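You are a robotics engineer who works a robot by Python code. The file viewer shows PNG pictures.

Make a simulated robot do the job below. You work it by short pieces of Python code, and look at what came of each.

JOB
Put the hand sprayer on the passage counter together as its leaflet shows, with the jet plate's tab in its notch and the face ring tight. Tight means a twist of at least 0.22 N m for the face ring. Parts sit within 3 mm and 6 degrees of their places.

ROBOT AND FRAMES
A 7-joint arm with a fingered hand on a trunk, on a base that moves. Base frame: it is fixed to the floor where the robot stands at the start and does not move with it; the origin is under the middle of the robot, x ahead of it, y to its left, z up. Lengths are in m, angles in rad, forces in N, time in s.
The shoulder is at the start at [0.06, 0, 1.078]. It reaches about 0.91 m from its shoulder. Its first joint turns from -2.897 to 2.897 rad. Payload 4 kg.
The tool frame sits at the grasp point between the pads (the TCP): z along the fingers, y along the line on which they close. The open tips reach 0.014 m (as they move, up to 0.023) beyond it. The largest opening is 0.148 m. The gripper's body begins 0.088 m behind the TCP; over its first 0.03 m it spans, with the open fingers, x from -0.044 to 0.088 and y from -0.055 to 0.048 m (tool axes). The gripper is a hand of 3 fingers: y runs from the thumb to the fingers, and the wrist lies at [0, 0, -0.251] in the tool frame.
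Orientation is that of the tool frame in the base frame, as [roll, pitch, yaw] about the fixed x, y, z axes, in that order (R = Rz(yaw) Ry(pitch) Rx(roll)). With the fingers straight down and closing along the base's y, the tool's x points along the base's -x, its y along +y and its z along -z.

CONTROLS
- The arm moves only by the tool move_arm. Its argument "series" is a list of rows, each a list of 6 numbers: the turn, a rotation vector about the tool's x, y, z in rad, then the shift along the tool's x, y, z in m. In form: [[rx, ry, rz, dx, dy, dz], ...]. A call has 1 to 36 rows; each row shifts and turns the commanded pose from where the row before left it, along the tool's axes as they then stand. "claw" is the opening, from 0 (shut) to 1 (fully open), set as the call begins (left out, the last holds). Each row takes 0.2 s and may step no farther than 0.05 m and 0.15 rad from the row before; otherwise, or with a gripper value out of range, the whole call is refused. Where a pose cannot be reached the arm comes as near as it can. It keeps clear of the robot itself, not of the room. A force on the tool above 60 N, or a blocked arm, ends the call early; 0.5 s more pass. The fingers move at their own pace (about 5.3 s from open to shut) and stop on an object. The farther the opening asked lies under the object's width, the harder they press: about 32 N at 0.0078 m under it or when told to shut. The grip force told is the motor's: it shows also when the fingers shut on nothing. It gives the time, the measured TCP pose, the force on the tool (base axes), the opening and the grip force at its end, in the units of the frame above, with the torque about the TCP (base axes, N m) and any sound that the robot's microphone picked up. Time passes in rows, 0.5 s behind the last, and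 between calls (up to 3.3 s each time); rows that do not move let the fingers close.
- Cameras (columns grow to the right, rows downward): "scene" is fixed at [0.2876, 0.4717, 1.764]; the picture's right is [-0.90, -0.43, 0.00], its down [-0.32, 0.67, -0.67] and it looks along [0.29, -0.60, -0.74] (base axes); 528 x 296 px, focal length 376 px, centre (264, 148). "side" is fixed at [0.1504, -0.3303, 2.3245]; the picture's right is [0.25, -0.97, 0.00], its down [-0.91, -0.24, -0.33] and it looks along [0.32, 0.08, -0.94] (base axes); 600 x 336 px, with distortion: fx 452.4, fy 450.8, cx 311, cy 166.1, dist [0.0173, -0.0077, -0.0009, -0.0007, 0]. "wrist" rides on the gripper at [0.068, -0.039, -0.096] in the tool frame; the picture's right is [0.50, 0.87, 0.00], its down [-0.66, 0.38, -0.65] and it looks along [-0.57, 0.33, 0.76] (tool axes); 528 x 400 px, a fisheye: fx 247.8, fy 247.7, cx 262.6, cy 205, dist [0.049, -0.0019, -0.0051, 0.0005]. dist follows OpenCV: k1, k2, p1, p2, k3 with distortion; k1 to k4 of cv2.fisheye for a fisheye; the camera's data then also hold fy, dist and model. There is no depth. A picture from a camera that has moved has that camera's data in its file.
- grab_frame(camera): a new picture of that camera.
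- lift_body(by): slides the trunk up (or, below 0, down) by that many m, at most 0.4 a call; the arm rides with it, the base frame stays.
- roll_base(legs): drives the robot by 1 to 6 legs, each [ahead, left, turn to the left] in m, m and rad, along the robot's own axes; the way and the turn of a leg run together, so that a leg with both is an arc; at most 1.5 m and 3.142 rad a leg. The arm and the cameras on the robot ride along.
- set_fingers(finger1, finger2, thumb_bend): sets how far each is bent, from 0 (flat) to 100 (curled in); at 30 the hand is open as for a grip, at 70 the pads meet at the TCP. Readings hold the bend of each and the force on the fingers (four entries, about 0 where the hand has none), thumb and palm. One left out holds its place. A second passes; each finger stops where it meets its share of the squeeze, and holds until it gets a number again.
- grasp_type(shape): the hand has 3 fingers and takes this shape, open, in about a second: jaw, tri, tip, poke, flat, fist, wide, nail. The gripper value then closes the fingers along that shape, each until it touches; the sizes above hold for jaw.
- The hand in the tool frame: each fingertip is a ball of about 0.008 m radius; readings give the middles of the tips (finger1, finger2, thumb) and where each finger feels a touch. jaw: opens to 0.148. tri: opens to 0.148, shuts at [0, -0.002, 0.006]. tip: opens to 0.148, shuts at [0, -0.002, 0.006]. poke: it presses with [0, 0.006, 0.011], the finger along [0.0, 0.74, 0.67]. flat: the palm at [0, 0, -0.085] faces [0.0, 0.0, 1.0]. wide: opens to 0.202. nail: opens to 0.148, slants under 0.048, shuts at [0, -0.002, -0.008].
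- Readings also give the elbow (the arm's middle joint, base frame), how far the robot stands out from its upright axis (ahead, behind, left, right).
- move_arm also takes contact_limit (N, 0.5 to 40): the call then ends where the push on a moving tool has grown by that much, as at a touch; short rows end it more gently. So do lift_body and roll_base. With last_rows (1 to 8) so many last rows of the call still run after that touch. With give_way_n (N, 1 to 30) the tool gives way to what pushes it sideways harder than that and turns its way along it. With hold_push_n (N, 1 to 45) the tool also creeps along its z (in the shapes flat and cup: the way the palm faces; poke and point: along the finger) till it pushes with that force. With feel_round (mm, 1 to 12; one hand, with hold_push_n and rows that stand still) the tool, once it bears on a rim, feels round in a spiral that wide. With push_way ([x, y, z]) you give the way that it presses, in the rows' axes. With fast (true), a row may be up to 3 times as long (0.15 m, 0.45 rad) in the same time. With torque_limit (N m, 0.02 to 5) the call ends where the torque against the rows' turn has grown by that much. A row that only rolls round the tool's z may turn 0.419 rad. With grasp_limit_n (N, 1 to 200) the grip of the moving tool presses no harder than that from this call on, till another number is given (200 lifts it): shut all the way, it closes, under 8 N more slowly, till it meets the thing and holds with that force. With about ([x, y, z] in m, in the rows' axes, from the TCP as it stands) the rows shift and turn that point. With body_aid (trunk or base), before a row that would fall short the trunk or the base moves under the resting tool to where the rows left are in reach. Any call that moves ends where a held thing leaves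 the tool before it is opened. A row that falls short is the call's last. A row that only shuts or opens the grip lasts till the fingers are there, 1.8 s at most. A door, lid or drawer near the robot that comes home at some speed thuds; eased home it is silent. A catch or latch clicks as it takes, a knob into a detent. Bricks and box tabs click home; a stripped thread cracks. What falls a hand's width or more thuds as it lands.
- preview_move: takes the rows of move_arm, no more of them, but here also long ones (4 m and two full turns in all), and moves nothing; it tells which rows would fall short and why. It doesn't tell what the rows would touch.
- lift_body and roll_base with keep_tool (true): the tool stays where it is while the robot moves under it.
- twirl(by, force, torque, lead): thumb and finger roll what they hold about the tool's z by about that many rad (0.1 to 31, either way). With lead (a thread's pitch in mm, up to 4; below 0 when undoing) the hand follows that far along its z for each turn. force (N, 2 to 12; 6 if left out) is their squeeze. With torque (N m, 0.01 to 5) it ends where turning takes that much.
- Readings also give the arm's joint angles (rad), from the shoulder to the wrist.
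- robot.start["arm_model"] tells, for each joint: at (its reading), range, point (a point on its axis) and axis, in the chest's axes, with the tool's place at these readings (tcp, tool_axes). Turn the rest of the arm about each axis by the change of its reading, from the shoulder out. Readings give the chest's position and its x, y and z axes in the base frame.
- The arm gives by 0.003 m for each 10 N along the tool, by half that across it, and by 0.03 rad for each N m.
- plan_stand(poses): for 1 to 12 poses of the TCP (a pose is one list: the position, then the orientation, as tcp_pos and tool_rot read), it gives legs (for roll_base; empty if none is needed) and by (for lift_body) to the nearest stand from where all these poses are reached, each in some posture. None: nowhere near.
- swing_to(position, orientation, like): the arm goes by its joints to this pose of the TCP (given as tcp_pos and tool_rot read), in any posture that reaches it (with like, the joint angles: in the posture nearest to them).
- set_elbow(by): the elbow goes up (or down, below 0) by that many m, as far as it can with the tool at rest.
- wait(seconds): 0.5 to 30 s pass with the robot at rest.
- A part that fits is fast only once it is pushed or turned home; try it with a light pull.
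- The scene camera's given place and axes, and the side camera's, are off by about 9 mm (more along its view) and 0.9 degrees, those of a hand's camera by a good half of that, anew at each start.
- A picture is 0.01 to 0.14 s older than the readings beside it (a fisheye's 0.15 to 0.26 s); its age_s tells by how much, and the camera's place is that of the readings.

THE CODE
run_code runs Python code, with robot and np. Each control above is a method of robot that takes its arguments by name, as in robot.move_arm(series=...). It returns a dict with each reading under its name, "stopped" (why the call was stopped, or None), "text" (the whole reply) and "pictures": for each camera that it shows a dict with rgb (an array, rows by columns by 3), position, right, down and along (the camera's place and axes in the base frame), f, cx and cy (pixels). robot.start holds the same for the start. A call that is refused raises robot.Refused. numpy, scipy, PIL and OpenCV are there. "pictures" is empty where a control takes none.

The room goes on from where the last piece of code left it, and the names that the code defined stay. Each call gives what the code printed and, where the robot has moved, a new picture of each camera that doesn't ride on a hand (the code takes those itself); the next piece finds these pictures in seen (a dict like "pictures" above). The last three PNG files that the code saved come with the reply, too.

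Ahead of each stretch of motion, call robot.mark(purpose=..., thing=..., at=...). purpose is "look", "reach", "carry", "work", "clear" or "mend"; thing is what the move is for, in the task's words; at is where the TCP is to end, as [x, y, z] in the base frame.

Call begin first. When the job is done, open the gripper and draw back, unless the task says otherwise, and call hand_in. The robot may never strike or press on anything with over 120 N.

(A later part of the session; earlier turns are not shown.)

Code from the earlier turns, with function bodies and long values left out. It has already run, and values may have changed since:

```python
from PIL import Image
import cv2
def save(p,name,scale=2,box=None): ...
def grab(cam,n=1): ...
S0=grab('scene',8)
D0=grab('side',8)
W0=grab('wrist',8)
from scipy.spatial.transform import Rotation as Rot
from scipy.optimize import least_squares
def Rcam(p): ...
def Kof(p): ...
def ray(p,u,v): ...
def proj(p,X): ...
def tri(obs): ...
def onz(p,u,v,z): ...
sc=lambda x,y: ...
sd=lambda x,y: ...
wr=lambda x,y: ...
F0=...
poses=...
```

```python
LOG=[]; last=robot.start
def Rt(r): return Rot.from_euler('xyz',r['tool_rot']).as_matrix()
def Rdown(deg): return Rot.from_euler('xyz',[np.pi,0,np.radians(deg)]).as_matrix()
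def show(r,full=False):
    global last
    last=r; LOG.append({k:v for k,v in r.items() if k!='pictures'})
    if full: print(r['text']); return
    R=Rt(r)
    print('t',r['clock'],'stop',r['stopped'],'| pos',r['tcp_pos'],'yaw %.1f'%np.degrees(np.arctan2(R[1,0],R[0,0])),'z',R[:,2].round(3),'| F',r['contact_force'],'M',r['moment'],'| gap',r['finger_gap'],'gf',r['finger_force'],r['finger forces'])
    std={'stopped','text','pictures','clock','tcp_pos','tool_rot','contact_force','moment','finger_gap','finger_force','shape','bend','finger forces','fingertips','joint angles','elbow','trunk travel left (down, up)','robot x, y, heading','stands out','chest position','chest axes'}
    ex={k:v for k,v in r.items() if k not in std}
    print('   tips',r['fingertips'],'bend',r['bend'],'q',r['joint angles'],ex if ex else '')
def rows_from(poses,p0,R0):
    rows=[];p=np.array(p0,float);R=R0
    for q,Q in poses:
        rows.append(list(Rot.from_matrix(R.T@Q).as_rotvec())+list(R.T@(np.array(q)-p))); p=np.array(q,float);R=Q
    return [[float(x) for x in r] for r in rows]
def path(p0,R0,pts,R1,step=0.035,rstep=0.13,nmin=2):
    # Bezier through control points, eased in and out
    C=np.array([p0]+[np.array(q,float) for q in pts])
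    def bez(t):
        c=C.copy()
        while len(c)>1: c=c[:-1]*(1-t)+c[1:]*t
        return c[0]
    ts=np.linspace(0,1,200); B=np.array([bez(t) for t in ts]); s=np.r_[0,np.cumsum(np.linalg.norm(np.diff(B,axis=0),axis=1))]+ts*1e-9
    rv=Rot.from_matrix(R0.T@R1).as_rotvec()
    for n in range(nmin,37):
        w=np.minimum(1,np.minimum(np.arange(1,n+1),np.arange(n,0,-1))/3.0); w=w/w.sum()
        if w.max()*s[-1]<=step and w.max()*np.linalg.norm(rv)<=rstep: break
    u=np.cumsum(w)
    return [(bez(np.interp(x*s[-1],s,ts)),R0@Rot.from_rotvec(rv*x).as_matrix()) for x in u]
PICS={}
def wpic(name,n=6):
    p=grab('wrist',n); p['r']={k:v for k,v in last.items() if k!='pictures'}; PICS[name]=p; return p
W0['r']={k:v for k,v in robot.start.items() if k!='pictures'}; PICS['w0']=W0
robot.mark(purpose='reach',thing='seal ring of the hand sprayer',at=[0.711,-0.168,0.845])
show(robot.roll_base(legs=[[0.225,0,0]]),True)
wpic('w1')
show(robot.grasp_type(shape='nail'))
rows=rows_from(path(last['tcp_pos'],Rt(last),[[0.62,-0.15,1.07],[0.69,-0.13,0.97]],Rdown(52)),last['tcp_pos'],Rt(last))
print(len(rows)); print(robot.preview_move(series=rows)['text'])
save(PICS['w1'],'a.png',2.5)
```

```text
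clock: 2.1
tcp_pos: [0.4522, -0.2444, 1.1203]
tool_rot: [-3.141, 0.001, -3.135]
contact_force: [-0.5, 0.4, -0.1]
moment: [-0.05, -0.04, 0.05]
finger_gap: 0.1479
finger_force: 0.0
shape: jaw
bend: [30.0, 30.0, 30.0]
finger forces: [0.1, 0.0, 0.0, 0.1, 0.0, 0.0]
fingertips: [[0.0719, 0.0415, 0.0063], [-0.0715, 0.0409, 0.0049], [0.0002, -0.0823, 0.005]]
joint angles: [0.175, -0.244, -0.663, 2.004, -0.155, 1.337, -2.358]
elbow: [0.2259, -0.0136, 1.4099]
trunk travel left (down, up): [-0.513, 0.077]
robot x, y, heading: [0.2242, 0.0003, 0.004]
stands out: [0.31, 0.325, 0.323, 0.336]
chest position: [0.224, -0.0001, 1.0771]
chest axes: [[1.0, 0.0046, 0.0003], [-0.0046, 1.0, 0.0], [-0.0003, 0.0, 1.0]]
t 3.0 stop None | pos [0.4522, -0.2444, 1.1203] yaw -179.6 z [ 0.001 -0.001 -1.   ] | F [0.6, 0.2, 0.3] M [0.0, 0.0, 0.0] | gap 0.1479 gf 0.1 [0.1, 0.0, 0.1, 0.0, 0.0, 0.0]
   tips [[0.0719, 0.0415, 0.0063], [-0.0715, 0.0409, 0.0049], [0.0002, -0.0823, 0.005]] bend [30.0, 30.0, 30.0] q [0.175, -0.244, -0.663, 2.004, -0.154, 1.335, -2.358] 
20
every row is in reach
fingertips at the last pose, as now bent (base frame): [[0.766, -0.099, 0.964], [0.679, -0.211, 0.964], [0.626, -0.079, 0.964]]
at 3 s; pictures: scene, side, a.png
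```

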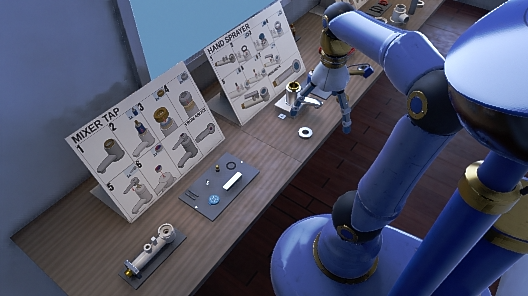

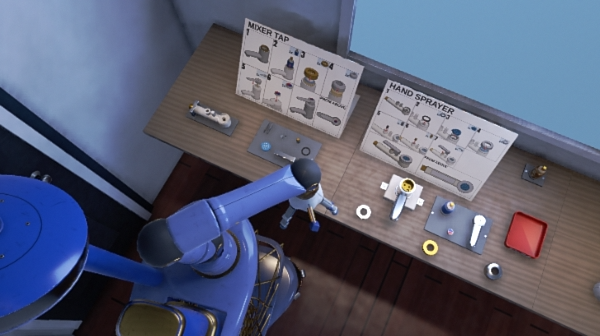

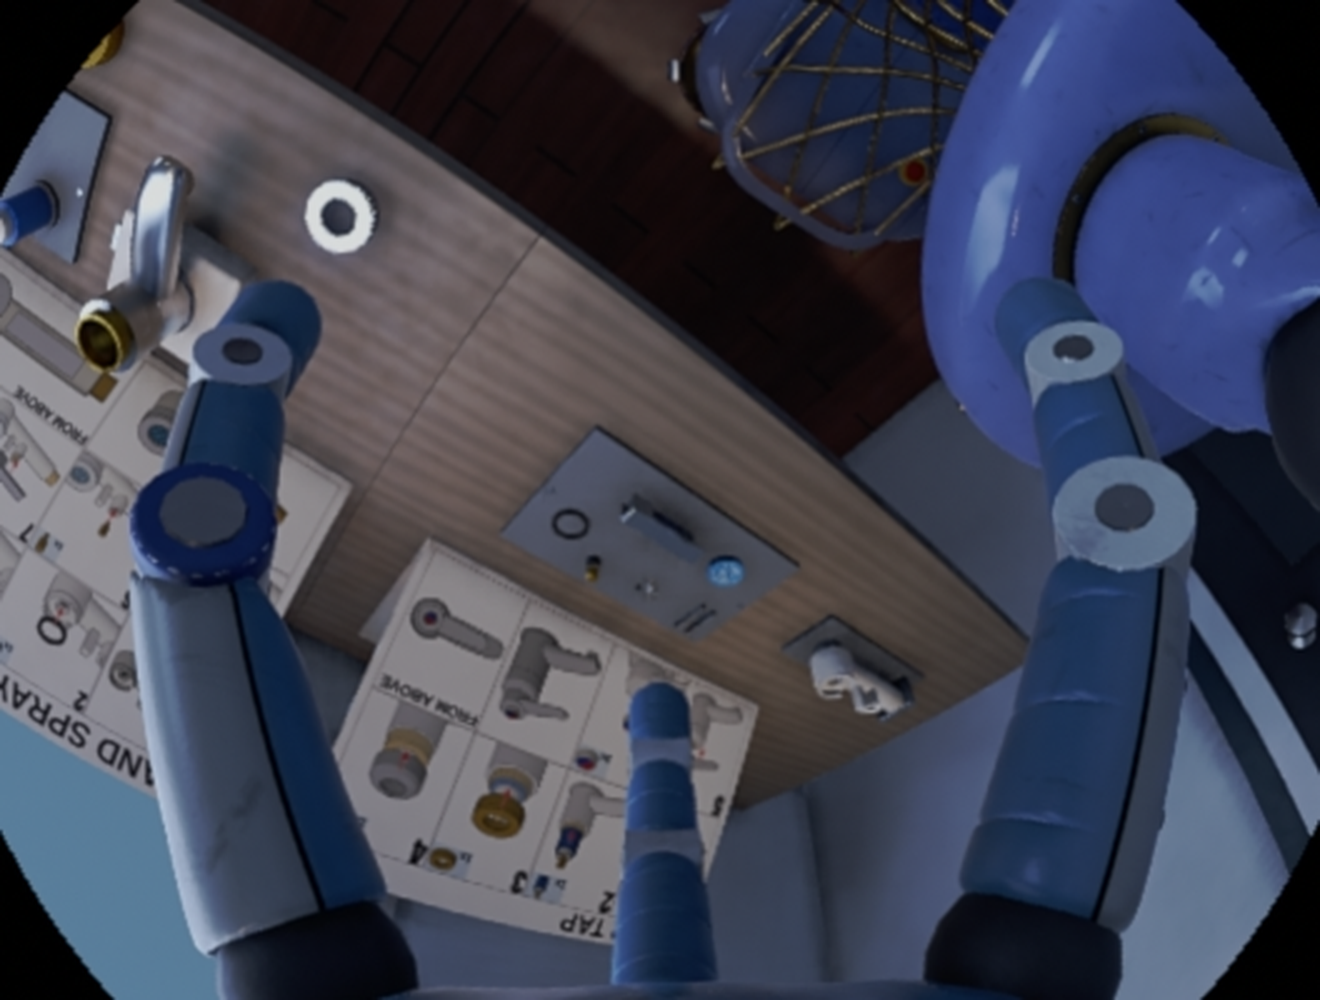

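```python
r=robot.move_arm(series=rows[:11],claw=0.042/0.148); show(r); print(r['pictures'].keys()); wpic('w2')
show(robot.move_arm(series=rows[11:])); wpic('w3')
save(PICS['w2'],'a.png',2.5); save(PICS['w3'],'b.png',2.5)
for k,p in PICS.items():
    R=Rt(p['r']); print(k,R.T@(p['position']-p['r']['tcp_pos']),Rot.from_matrix(R.T@Rcam(p)).as_rotvec())
```

```text
t 5.7 stop None | pos [0.5941, -0.1691, 1.0592] yaw 109.1 z [ 0.001 -0.001 -1.   ] | F [0.4, -0.2, 0.1] M [-0.02, 0.0, 0.01] | gap 0.0382 gf 0.0 [0.0, 0.0, 0.0, 0.0, 0.0, 0.0]
   tips [[0.0206, 0.0122, -0.0101], [-0.0208, 0.0121, -0.0098], [-0.0003, -0.0282, -0.0089]] bend [67.0, 67.0, 52.0] q [0.131, 0.026, -0.379, 1.984, 0.01, 1.133, -0.843] {"joints allow a turn about the tool's z of": [3.84, -2.094]}
dict_keys([])
t 8.0 stop None | pos [0.6893, -0.1287, 0.9699] yaw 51.8 z [ 0.002 -0.002 -1.   ] | F [0.0, 0.4, 0.7] M [-0.01, 0.01, -0.01] | gap 0.0402 gf 0.1 [0.0, 0.0, 0.0, 0.0, 0.1, 0.0]
   tips [[0.0241, 0.014, -0.0076], [-0.0246, 0.014, -0.0086], [0.0002, -0.0291, -0.0089]] bend [63.0, 63.0, 52.0] q [-0.009, 0.356, -0.389, 1.876, 0.164, 0.937, 0.216] {"joints allow a turn about the tool's z of": [3.491, -3.491]}
w0 [ 0.0671 -0.0393 -0.0951] [-0.6435 -0.3732  1.0027]
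w1 [ 0.0669 -0.039  -0.0945] [-0.6451 -0.372   1.0032]
w2 [ 0.0687 -0.0376 -0.0942] [-0.6449 -0.3726  1.0009]
w3 [ 0.0689 -0.0367 -0.0938] [-0.6457 -0.3713  1.002 ]
at 8 s; pictures: scene, side, a.png, b.png
```

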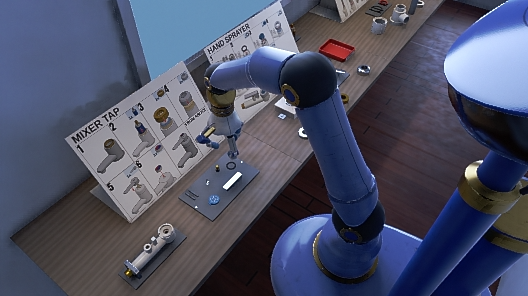

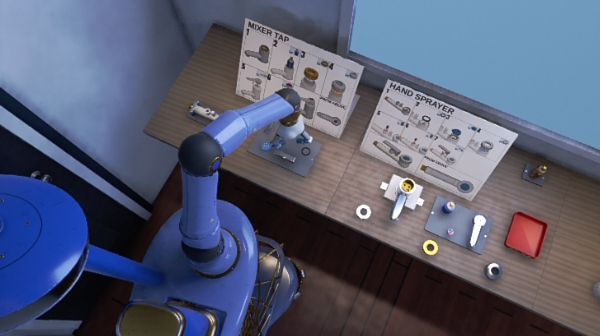

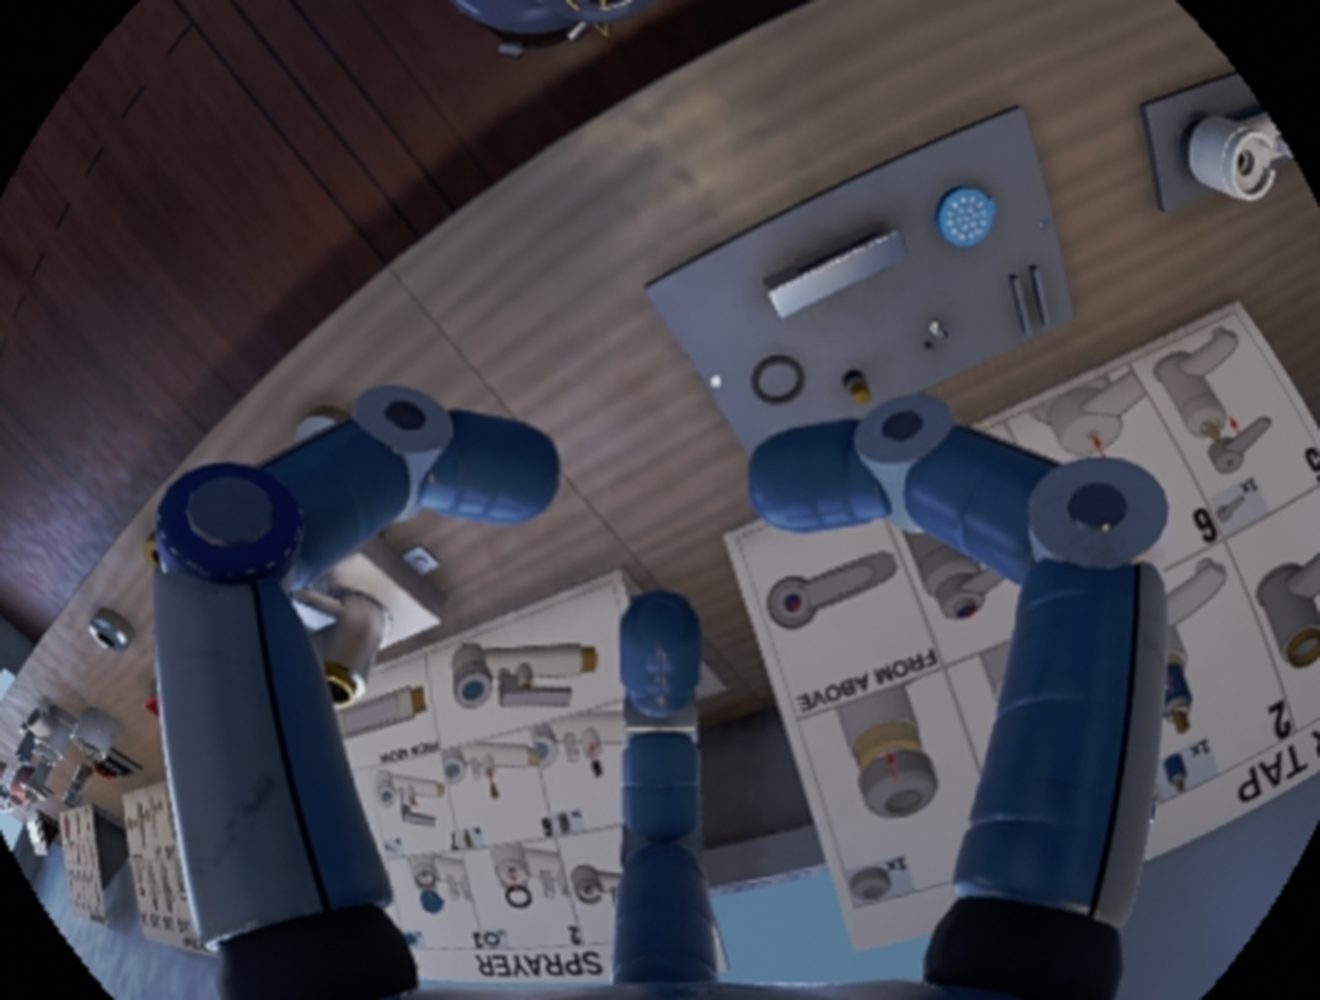

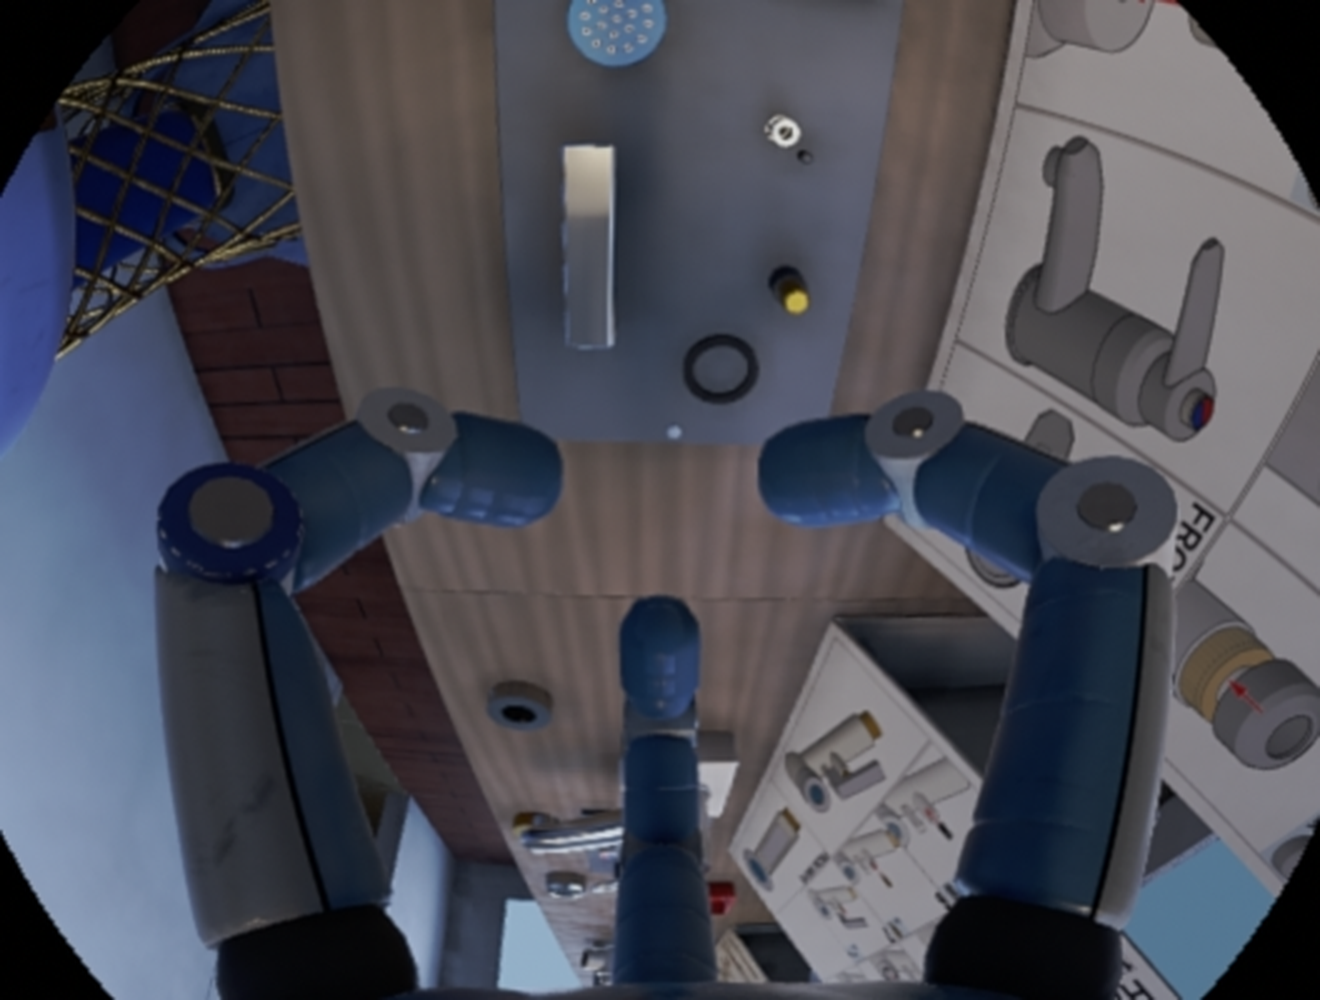

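```python
from PIL import ImageDraw
def gam(a,g=0.75): return (255*(np.asarray(a)/255.)**g).astype(np.uint8)
def crop(p,box,s,g=0.75,pts=None,curves=None,grid=10):
    # pixel centres at integers; ticks give picture coordinates
    im=Image.fromarray(gam(p['rgb'],g)).crop(box); im=im.resize((im.width*s,im.height*s),Image.BICUBIC); d=ImageDraw.Draw(im)
    T=lambda u,v:((u-box[0]+.5)*s,(v-box[1]+.5)*s)
    if grid:
        for u in range(-(-box[0]//grid)*grid,box[2],grid): x=T(u,0)[0]; d.line([x,0,x,6],fill='yellow'); d.text((x+2,6),str(u),fill='yellow')
        for v in range(-(-box[1]//grid)*grid,box[3],grid): y=T(0,v)[1]; d.line([0,y,6,y],fill='yellow'); d.text((8,y-5),str(v),fill='yellow')
    cols=['red','lime','yellow','cyan','magenta','orange']
    if pts is not None:
        for u,v in pts: x,y=T(u,v); d.line([x-4,y,x+4,y],fill='red'); d.line([x,y-4,x,y+4],fill='red')
    for i,c in enumerate(curves or []):
        for u,v in c: x,y=T(u,v); d.ellipse([x-1,y-1,x+1,y+1],fill=cols[i%6])
    return im
def tile(ims,name,cols=None):
    cols=cols or len(ims); w=max(i.width for i in ims); h=max(i.height for i in ims); n=-(-len(ims)//cols)
    o=Image.new('RGB',(w*cols,h*n))
    for k,i in enumerate(ims): o.paste(i,((k%cols)*w,(k//cols)*h))
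    o.save(name)
def planeview(p,o,ex,ey,w,h,res,g=0.75):
    xs=(np.arange(int(w/res))+.5)*res; ys=(np.arange(int(h/res))+.5)*res
    X=np.array(o)+xs[None,:,None]*np.array(ex)+ys[:,None,None]*np.array(ey)
    uv=proj(p,X.reshape(-1,3)).reshape(len(ys),len(xs),2).astype(np.float32)
    return Image.fromarray(gam(cv2.remap(p['rgb'],uv[...,0],uv[...,1],cv2.INTER_CUBIC),g))
TL=np.array([0.913,-0.383,1.085]);TR=np.array([0.835,-0.795,1.085]);BL=np.array([0.77,-0.352,0.832])
ex=(TR-TL)/np.linalg.norm(TR-TL); ey=(BL-TL)/np.linalg.norm(BL-TL)
tile([planeview(PICS[k],TL,ex,ey,0.42,0.3,0.0006) for k in ('w1','w2','w3')]+[planeview(D0,TL,ex,ey,0.42,0.3,0.0006)],'a.png',2)
crop(PICS['w2'],(250,20,528,190),5).save('b.png')
crop(PICS['w3'],(190,0,370,190),6).save('c.png')
```

```text
at 8 s; pictures: a.png, b.png, c.png
```

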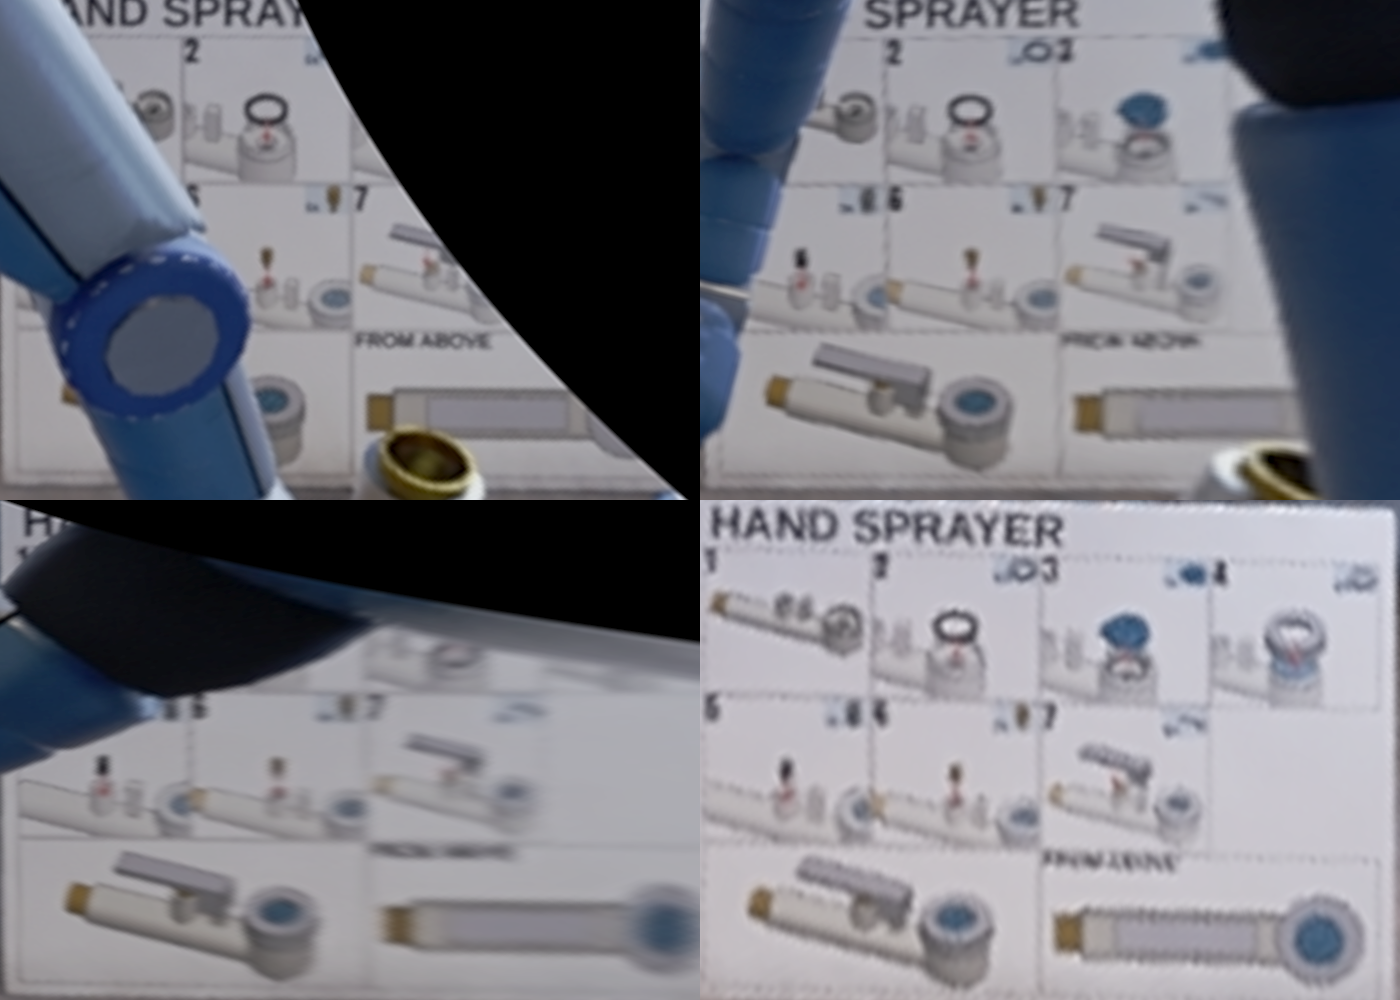

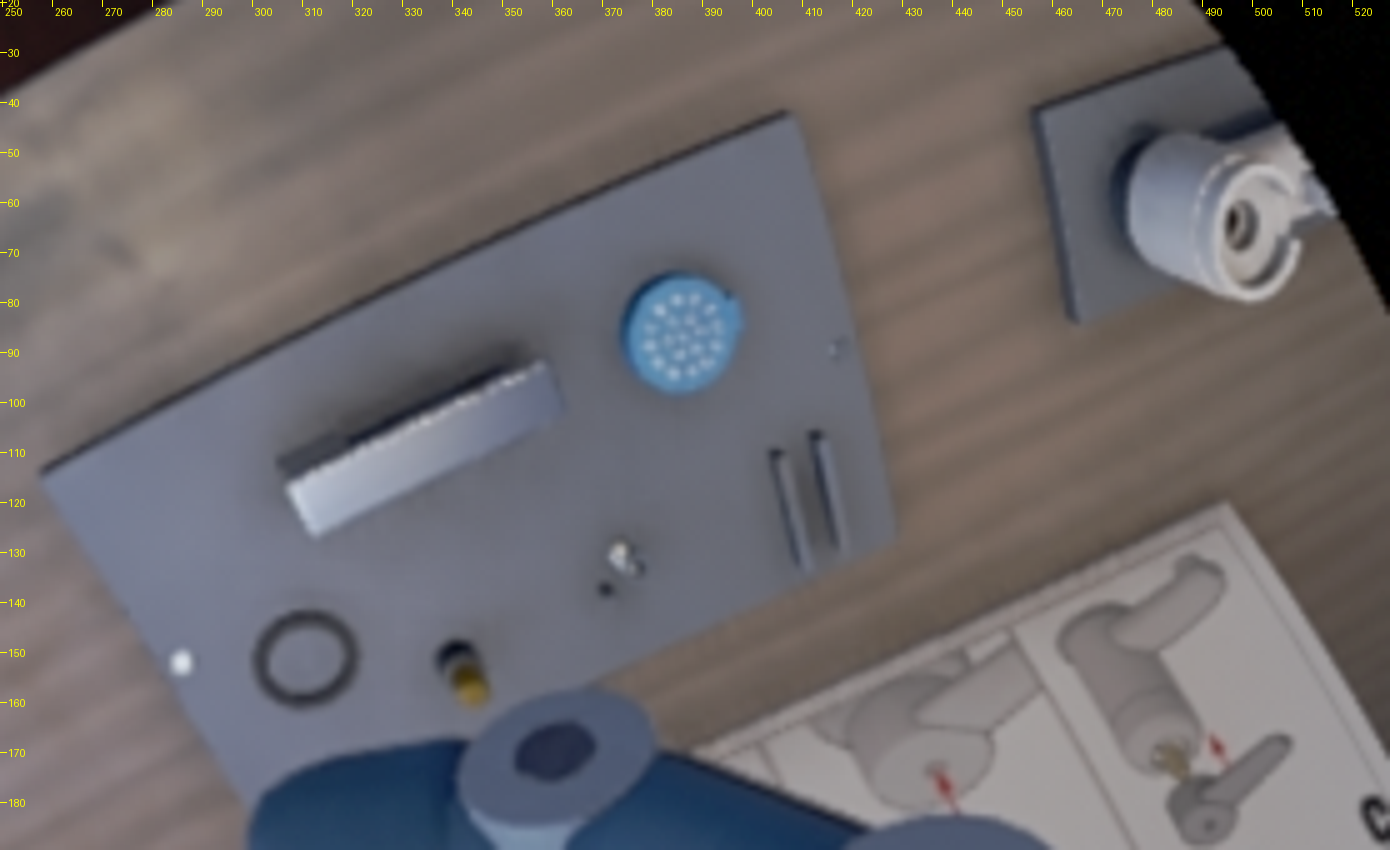

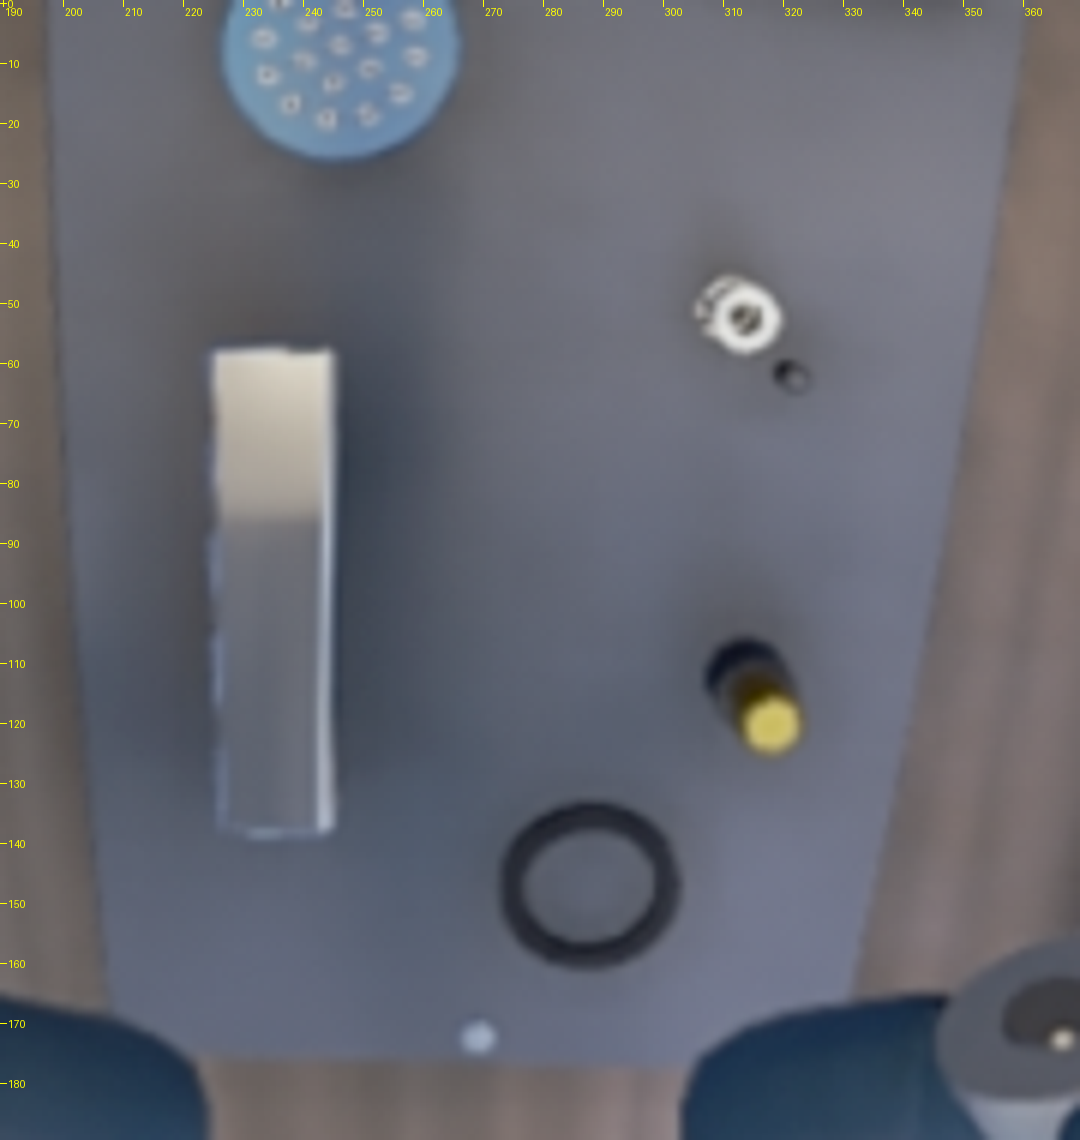

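```python
TRK={}
def add(name,**kw):
    TRK.setdefault(name,{}).update({k:tuple(map(float,v)) for k,v in kw.items()})
c2=lambda x,y:(250+x/5-.5,20+y/5-.5); c3=lambda x,y:(190+x/6-.5,y/6-.5); c0=lambda x,y:(165+x/7-.5,230+y/7-.5); cf=lambda x,y:(x/2.5-.5,y/2.5-.5)
add('oring',w0=c0(209,241),w1=cf(570,523.5),w2=c2(306,659),w3=c3(590,885))
add('screwR',w2=c2(181,663),w3=c3(478,1037))
add('plate',w0=c0(559,337),w1=cf(725.5,572),w2=c2(682,338),w3=c3(340,45))
add('plunger',w2=c2(474,693),w3=c3(772,725))
add('trayB',w0=c0(236,79),w1=cf(597,428),w2=c2(41,477))
add('trayC',w1=cf(799,567),w2=c2(791,116))
add('ring',w1=cf(339,217),w3=cf(519,711))
for k,t in TRK.items(): print(k,*tri([(PICS[n],*uv) for n,uv in t.items()]))
mTL=np.array([1.012,0.108,1.087]);mTR=np.array([0.938,-0.30,1.087]);mBL=np.array([0.865,0.138,0.832])
mex=(mTR-mTL)/np.linalg.norm(mTR-mTL); mey=(mBL-mTL)/np.linalg.norm(mBL-mTL)
tile([planeview(PICS[k],mTL,mex,mey,0.42,0.3,0.0006) for k in ('w0','w1','w2','w3')],'a.png',2)
crop(PICS['w1'],(190,160,390,300),7).save('b.png')
```

```text
oring [ 0.7129 -0.1753  0.8357] [0.0016, 0.0011, 0.0014, 0.0022]
screwR [ 0.6898 -0.2047  0.8323] [0.0012, 0.0012]
plate [ 0.6923 -0.0366  0.8421] [0.0011, 0.0003, 0.0018, 0.0011]
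plunger [ 0.7419 -0.1402  0.8525] [0.0004, 0.0004]
trayB [ 0.6203 -0.198   0.8341] [0.0004, 0.0002, 0.0002]
trayC [0.6576 0.0197 0.838 ] [0.0, 0.0]
ring [ 0.5524 -0.4178  0.8371] [0.0022, 0.0022]
at 8 s; pictures: a.png, b.png
```

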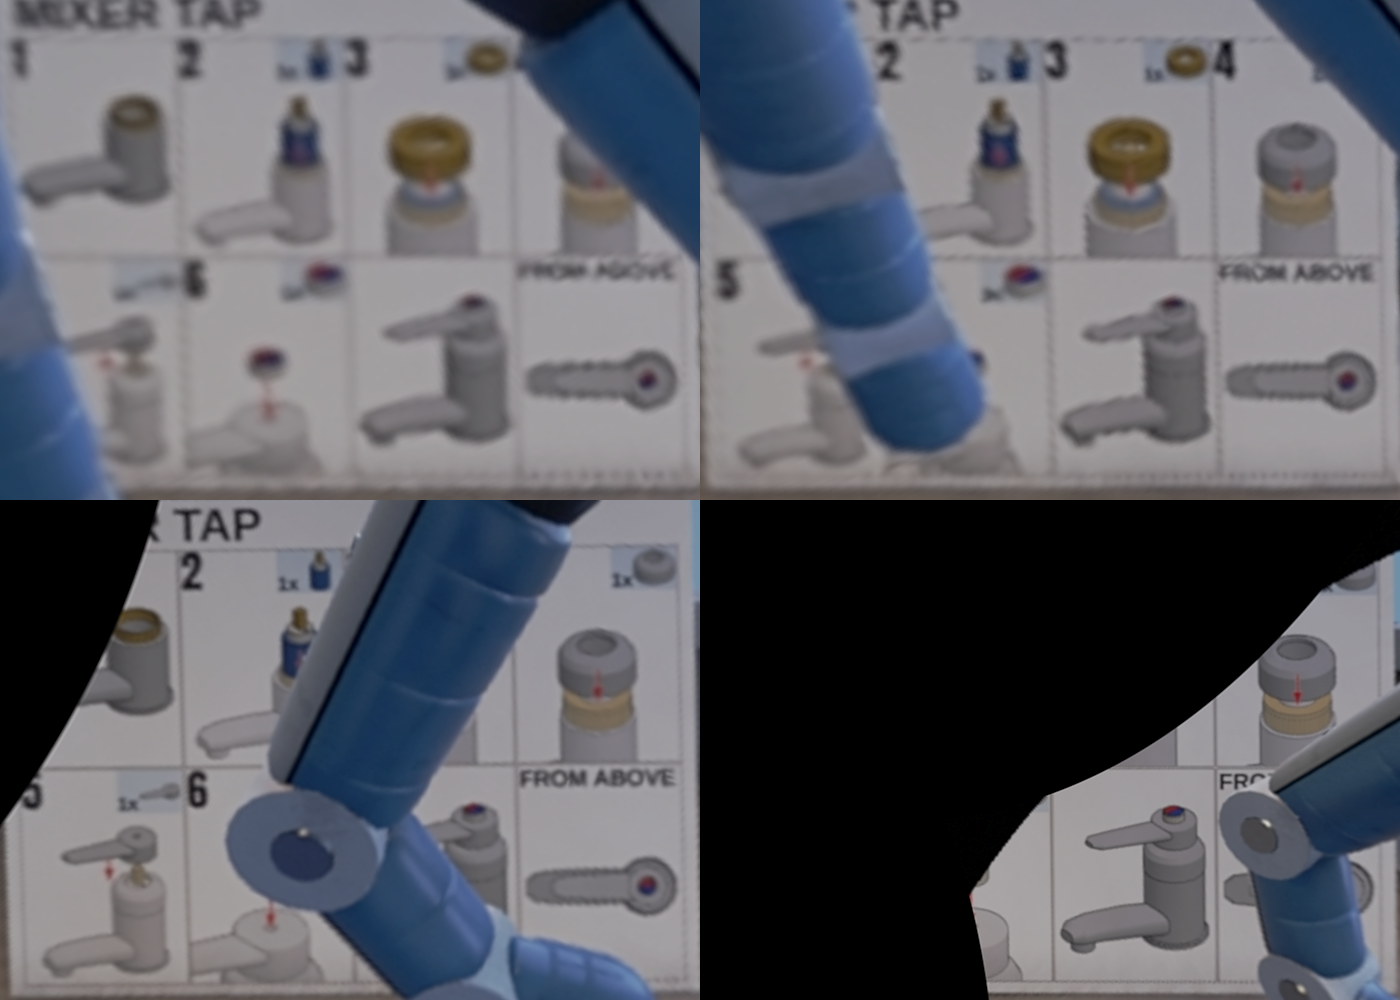

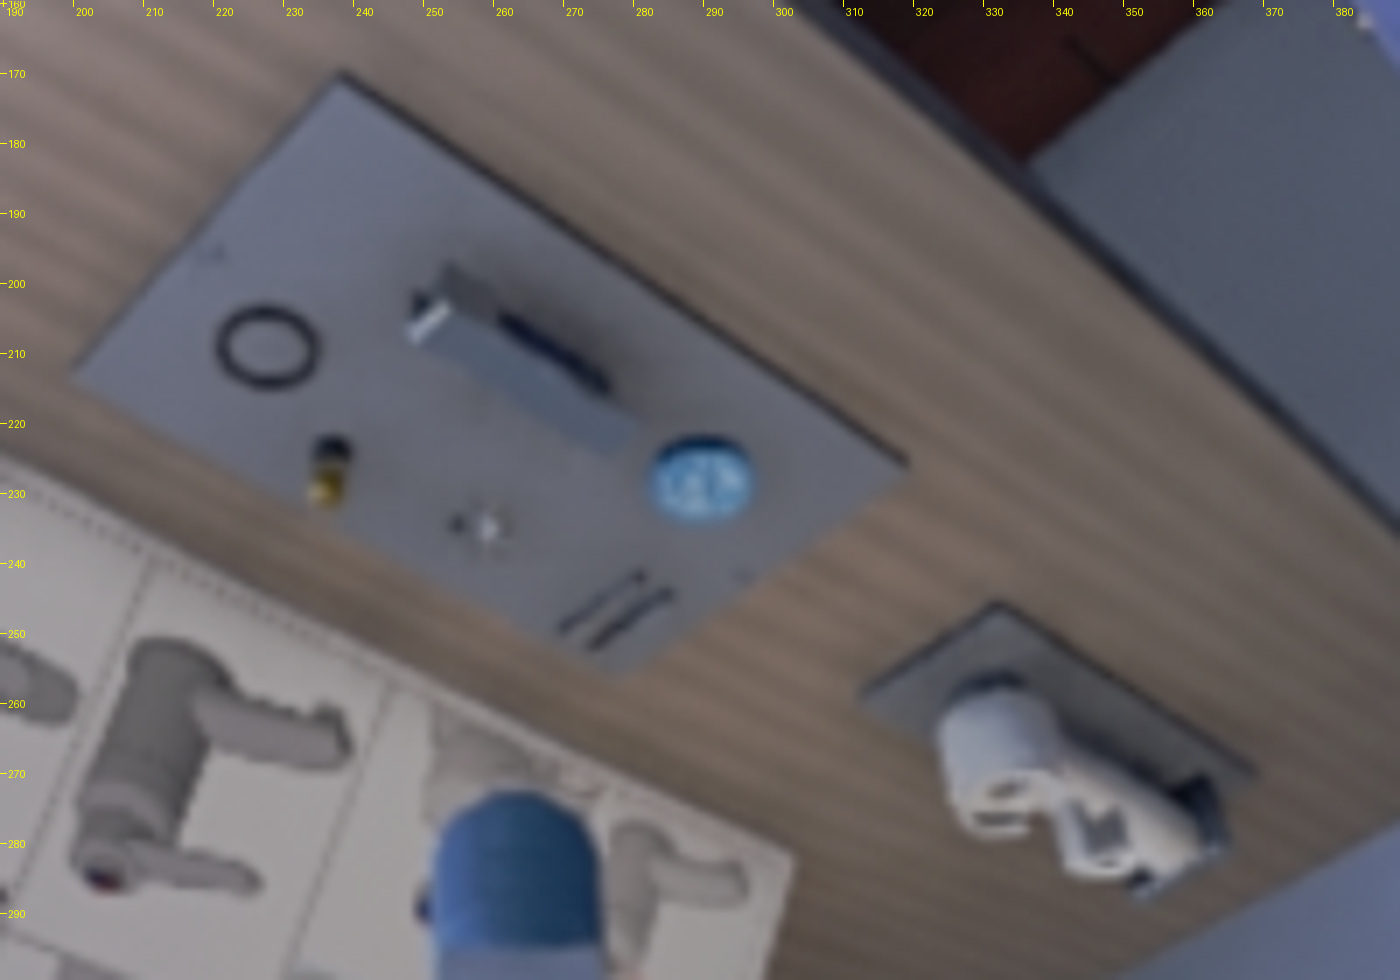

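```python
def automatch(tag,o,ex,ey,names,pts,ref,res=0.0006,w=0.42,h=0.3,hw=24,sr=22,thr=0.85):
    ims={k:np.asarray(planeview(PICS[k],o,ex,ey,w,h,res)).astype(np.float32) for k in names}
    ims={k:cv2.GaussianBlur(v,(0,0),2) for k,v in ims.items()}
    for (x,y) in pts:
        T=ims[ref][y-hw:y+hw+1,x-hw:x+hw+1]; ob={}
        for k in names:
            x0,y0=max(0,x-hw-sr),max(0,y-hw-sr)
            m=cv2.matchTemplate(ims[k][y0:y+hw+sr+1,x0:x+hw+sr+1],T,cv2.TM_CCOEFF_NORMED)
            j,i=np.unravel_index(m.argmax(),m.shape)
            if m[j,i]<thr or j in(0,m.shape[0]-1) or i in (0,m.shape[1]-1): continue
            dx=.5*(m[j,i-1]-m[j,i+1])/(m[j,i-1]-2*m[j,i]+m[j,i+1]); dy=.5*(m[j-1,i]-m[j+1,i])/(m[j-1,i]-2*m[j,i]+m[j+1,i])
            X=np.array(o)+(x0+i+dx+hw+.5)*res*ex+(y0+j+dy+hw+.5)*res*ey
            ob[k]=proj(PICS[k],X)[0]
        if len(ob)>1: add(f'{tag}_{x}_{y}',**ob); print(tag,x,y,list(ob),end='; ')
N4=['w0','w1','w2','w3']
automatch('m1',mTL,mex,mey,N4,[(598,180),(472,310),(400,335),(385,425),(490,425),(645,380),(545,380),(298,120),(298,160),(430,140),(487,62),(322,282)],'w1')
automatch('m2',mTL,mex,mey,N4,[(140,125),(215,235),(192,75),(137,350),(270,412),(60,455),(597,145)],'w2')
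automatch('s2',TL,ex,ey,N4,[(268,110),(270,260),(268,402),(80,388),(130,358),(222,380),(330,300),(500,285),(410,235),(377,275)],'w2',hw=20)
CN=np.array([0.0675,-0.039,-0.096]); RN=Rot.from_rotvec([-0.6448,-0.3723,1.0022]).as_matrix()
def corr(p,m,e=np.zeros(6)):
    Rc=Rcam(p); Rtool=Rc@RN.T; q=dict(p)
    q['position']=np.array(p['position'])+Rtool@m[:3]+e[:3]
    R2=Rot.from_rotvec(e[3:]).as_matrix()@Rc@Rot.from_rotvec(m[3:]).as_matrix()
    q['right'],q['down'],q['along']=R2.T; return q
MNT=np.zeros(6); ERR={}; PT={}
def BA(verbose=True):
    global MNT
    tr={k:t for k,t in TRK.items() if len(t)>1}
    names=sorted({n for t in tr.values() for n in t}); keys=list(tr)
    X0=np.array([tri([(corr(PICS[n],MNT),*uv) for n,uv in tr[k].items()])[0] for k in keys])
    idx={n:[i for i,k in enumerate(keys) if n in tr[k]] for n in names}; uv={n:np.array([tr[keys[i]][n] for i in idx[n]]) for n in names}
    def f(x):
        m=x[:6]; E=x[6:6+6*len(names)].reshape(-1,6); X=x[6+6*len(names):].reshape(-1,3)
        out=[m[:3]/0.003,m[3:]/0.007,(E[:,:3]/0.0005).ravel(),(E[:,3:]/0.001).ravel()]
        for j,n in enumerate(names):
            d=(proj(corr(PICS[n],m,E[j]),X[idx[n]])-uv[n]).ravel()/0.3
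            out.append(np.sign(d)*np.sqrt(8*(np.sqrt(1+d*d/4)-1)))
        return np.concatenate(out)
    s=least_squares(f,np.r_[MNT,np.zeros(6*len(names)),X0.ravel()],x_scale=0.001)
    MNT=s.x[:6]; E=s.x[6:6+6*len(names)].reshape(-1,6); X=s.x[6+6*len(names):].reshape(-1,3)
    sdv=np.sqrt(np.diag(np.linalg.inv(s.jac.T@s.jac)))
    print('\nmount',MNT,'sd',sdv[:6])
    for j,n in enumerate(names):
        ERR[n]=E[j]; d=proj(corr(PICS[n],MNT,E[j]),X[idx[n]])-uv[n]
        if verbose: print(n,E[j],len(d),'rms %.2f'%np.sqrt((d**2).mean()),'worst',keys[idx[n][np.abs(d).max(1).argmax()]],'%.2f'%np.abs(d).max())
    for k,x in zip(keys,X):
        PT[k]=x
        if verbose and '_' not in k: print(k,x)
def C(n): return corr(PICS[n],MNT,ERR.get(n,np.zeros(6)))
c1=lambda x,y:(190+x/7-.5,160+y/7-.5)
add('oring',w1=c1(268,348)); add('trayB',w1=c1(341,76)); add('trayC',w1=c1(908,466)); add('plate',w1=c1(703,484))
add('levA',w1=c1(441,304),w2=c2(287,489),w3=c3(219,831)); add('levB',w1=c1(410,334),w2=c2(316,538),w3=c3(333,832)); add('levC',w2=c2(546,360),w3=c3(213,351)); add('levD',w2=c2(565,408),w3=c3(333,351))
BA()
# finger geometry in the tool frame
def camtool():
    R2=RN@Rot.from_rotvec(MNT[3:]).as_matrix(); q=dict(W0); q['position']=CN+MNT[:3]; q['right'],q['down'],q['along']=R2.T; return q
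ct=camtool()
for uv in [cf(407,418),cf(230,510),cf(562,472)]:
    o,d=ray(ct,*uv); print(o+d*(0.008-o[0])/d[0], o+d*(0-o[0])/d[0])
```

```text
m1 598 180 ['w1', 'w2', 'w3']; m1 472 310 ['w0', 'w1', 'w2', 'w3']; m1 400 335 ['w0', 'w1', 'w3']; m1 385 425 ['w0', 'w1', 'w3']; m1 490 425 ['w0', 'w1', 'w3']; m1 645 380 ['w0', 'w1', 'w2']; m1 545 380 ['w0', 'w1', 'w2']; m1 298 120 ['w0', 'w1', 'w2']; m1 298 160 ['w0', 'w1']; m1 430 140 ['w0', 'w1']; m1 487 62 ['w0', 'w1']; m1 322 282 ['w0', 'w1']; m2 215 235 ['w0', 'w2']; m2 192 75 ['w0', 'w1', 'w2']; m2 137 350 ['w0', 'w2']; m2 60 455 ['w1', 'w2']; m2 597 145 ['w1', 'w2']; s2 268 110 ['w0', 'w1', 'w2']; s2 270 260 ['w1', 'w2', 'w3']; s2 268 402 ['w1', 'w2', 'w3']; s2 80 388 ['w2', 'w3']; s2 130 358 ['w2', 'w3']; s2 222 380 ['w2', 'w3']; s2 330 300 ['w0', 'w1', 'w2', 'w3']; s2 500 285 ['w0', 'w2', 'w3']; s2 410 235 ['w0', 'w1', 'w2', 'w3']; s2 377 275 ['w0', 'w1', 'w2', 'w3']; 
mount [ 0.     -0.0022  0.      0.0041  0.0079  0.0055] sd [0.0009 0.0009 0.003  0.001  0.0024 0.0028]
w0 [-0.      0.      0.     -0.0004 -0.0002  0.0007] 22 rms 0.08 worst trayB 0.24
w1 [-0.      0.0001 -0.0001 -0.0002  0.     -0.0008] 28 rms 0.17 worst levA 0.59
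w2 [-0.     -0.0003 -0.0002  0.0014  0.     -0.0017] 30 rms 0.20 worst levD 1.00
w3 [ 0.0001  0.0002  0.0003 -0.001   0.0004  0.0018] 23 rms 0.16 worst levA 0.52
oring [ 0.7136 -0.174   0.8302]
screwR [ 0.6902 -0.2035  0.8295]
plate [ 0.6932 -0.0335  0.8368]
plunger [ 0.7427 -0.1387  0.8505]
trayB [ 0.6204 -0.1969  0.8275]
trayC [0.6614 0.0279 0.827 ]
ring [ 0.5516 -0.4195  0.8321]
levA [ 0.6565 -0.1447  0.8519]
levB [ 0.6735 -0.1477  0.8505]
levC [ 0.6702 -0.0722  0.8504]
levD [ 0.6859 -0.0751  0.8486]
[ 0.008  -0.0502 -0.0181] [ 0.     -0.0514 -0.0076]
[ 0.008  -0.064  -0.0479] [ 0.     -0.0671 -0.0414]
[ 0.008 -0.024 -0.015] [ 0.     -0.0217 -0.0042]
at 8 s; pictures: none, as the robot has not moved
```

```python
def tcp_cam(p):
    Rtool=Rcam(p)@RN.T; return np.array(p['position'])-Rtool@CN,Rtool
def now():
    # mean of the two readings of the tool's pose
    p,R=tcp_cam(robot.grab_frame(camera='wrist')['pictures']['wrist'])
    return (p+np.array(last['tcp_pos']))/2, Rot.from_matrix([R,Rt(last)]).mean().as_matrix()
def go(pts,yaw,step=0.035,rstep=0.13,nmin=2,tail=0,**kw):
    p0,R0=now(); R1=Rdown(yaw) if np.isscalar(yaw) else yaw
    rows=rows_from(path(p0,R0,pts,R1,step,rstep,nmin),p0,R0)+[[0]*6]*tail
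    r=robot.move_arm(series=rows,**kw); show(r); return r
def circ(c,r,n=48,a0=0,a1=360):
    a=np.radians(np.linspace(a0,a1,n,endpoint=False)); return np.array(c)+r*np.stack([np.cos(a),np.sin(a),0*a],1)
go([[0.7136,-0.174,0.93],[0.7136,-0.174,0.865]],116)
p=wpic('w4'); print(tcp_cam(p)[0])
crop(p,(0,0,528,400),3,grid=50,curves=[proj(C('w4'),circ(PT['oring'],0.014)),proj(C('w4'),[PT[k] for k in PT if '_' not in k]),proj(camtool(),last['fingertips'])]).save('a.png')
```

```text
t 10.5 stop None | pos [0.713, -0.1764, 0.8663] yaw 116.3 z [-0.006  0.002 -1.   ] | F [-0.6, -0.1, -0.2] M [0.03, 0.02, 0.0] | gap 0.0402 gf 0.0 [0.1, 0.0, 0.0, 0.1, 0.0, 0.0]
   tips [[0.0241, 0.014, -0.0076], [-0.0246, 0.014, -0.0086], [0.0002, -0.0291, -0.0089]] bend [63.0, 63.0, 52.0] q [0.318, 0.609, -0.099, 1.803, 0.082, 0.738, -0.915] {"joints allow a turn about the tool's z of": [4.712, -2.967]}
[ 0.7126 -0.1746  0.8651]
at 11 s; pictures: scene, side, a.png
```

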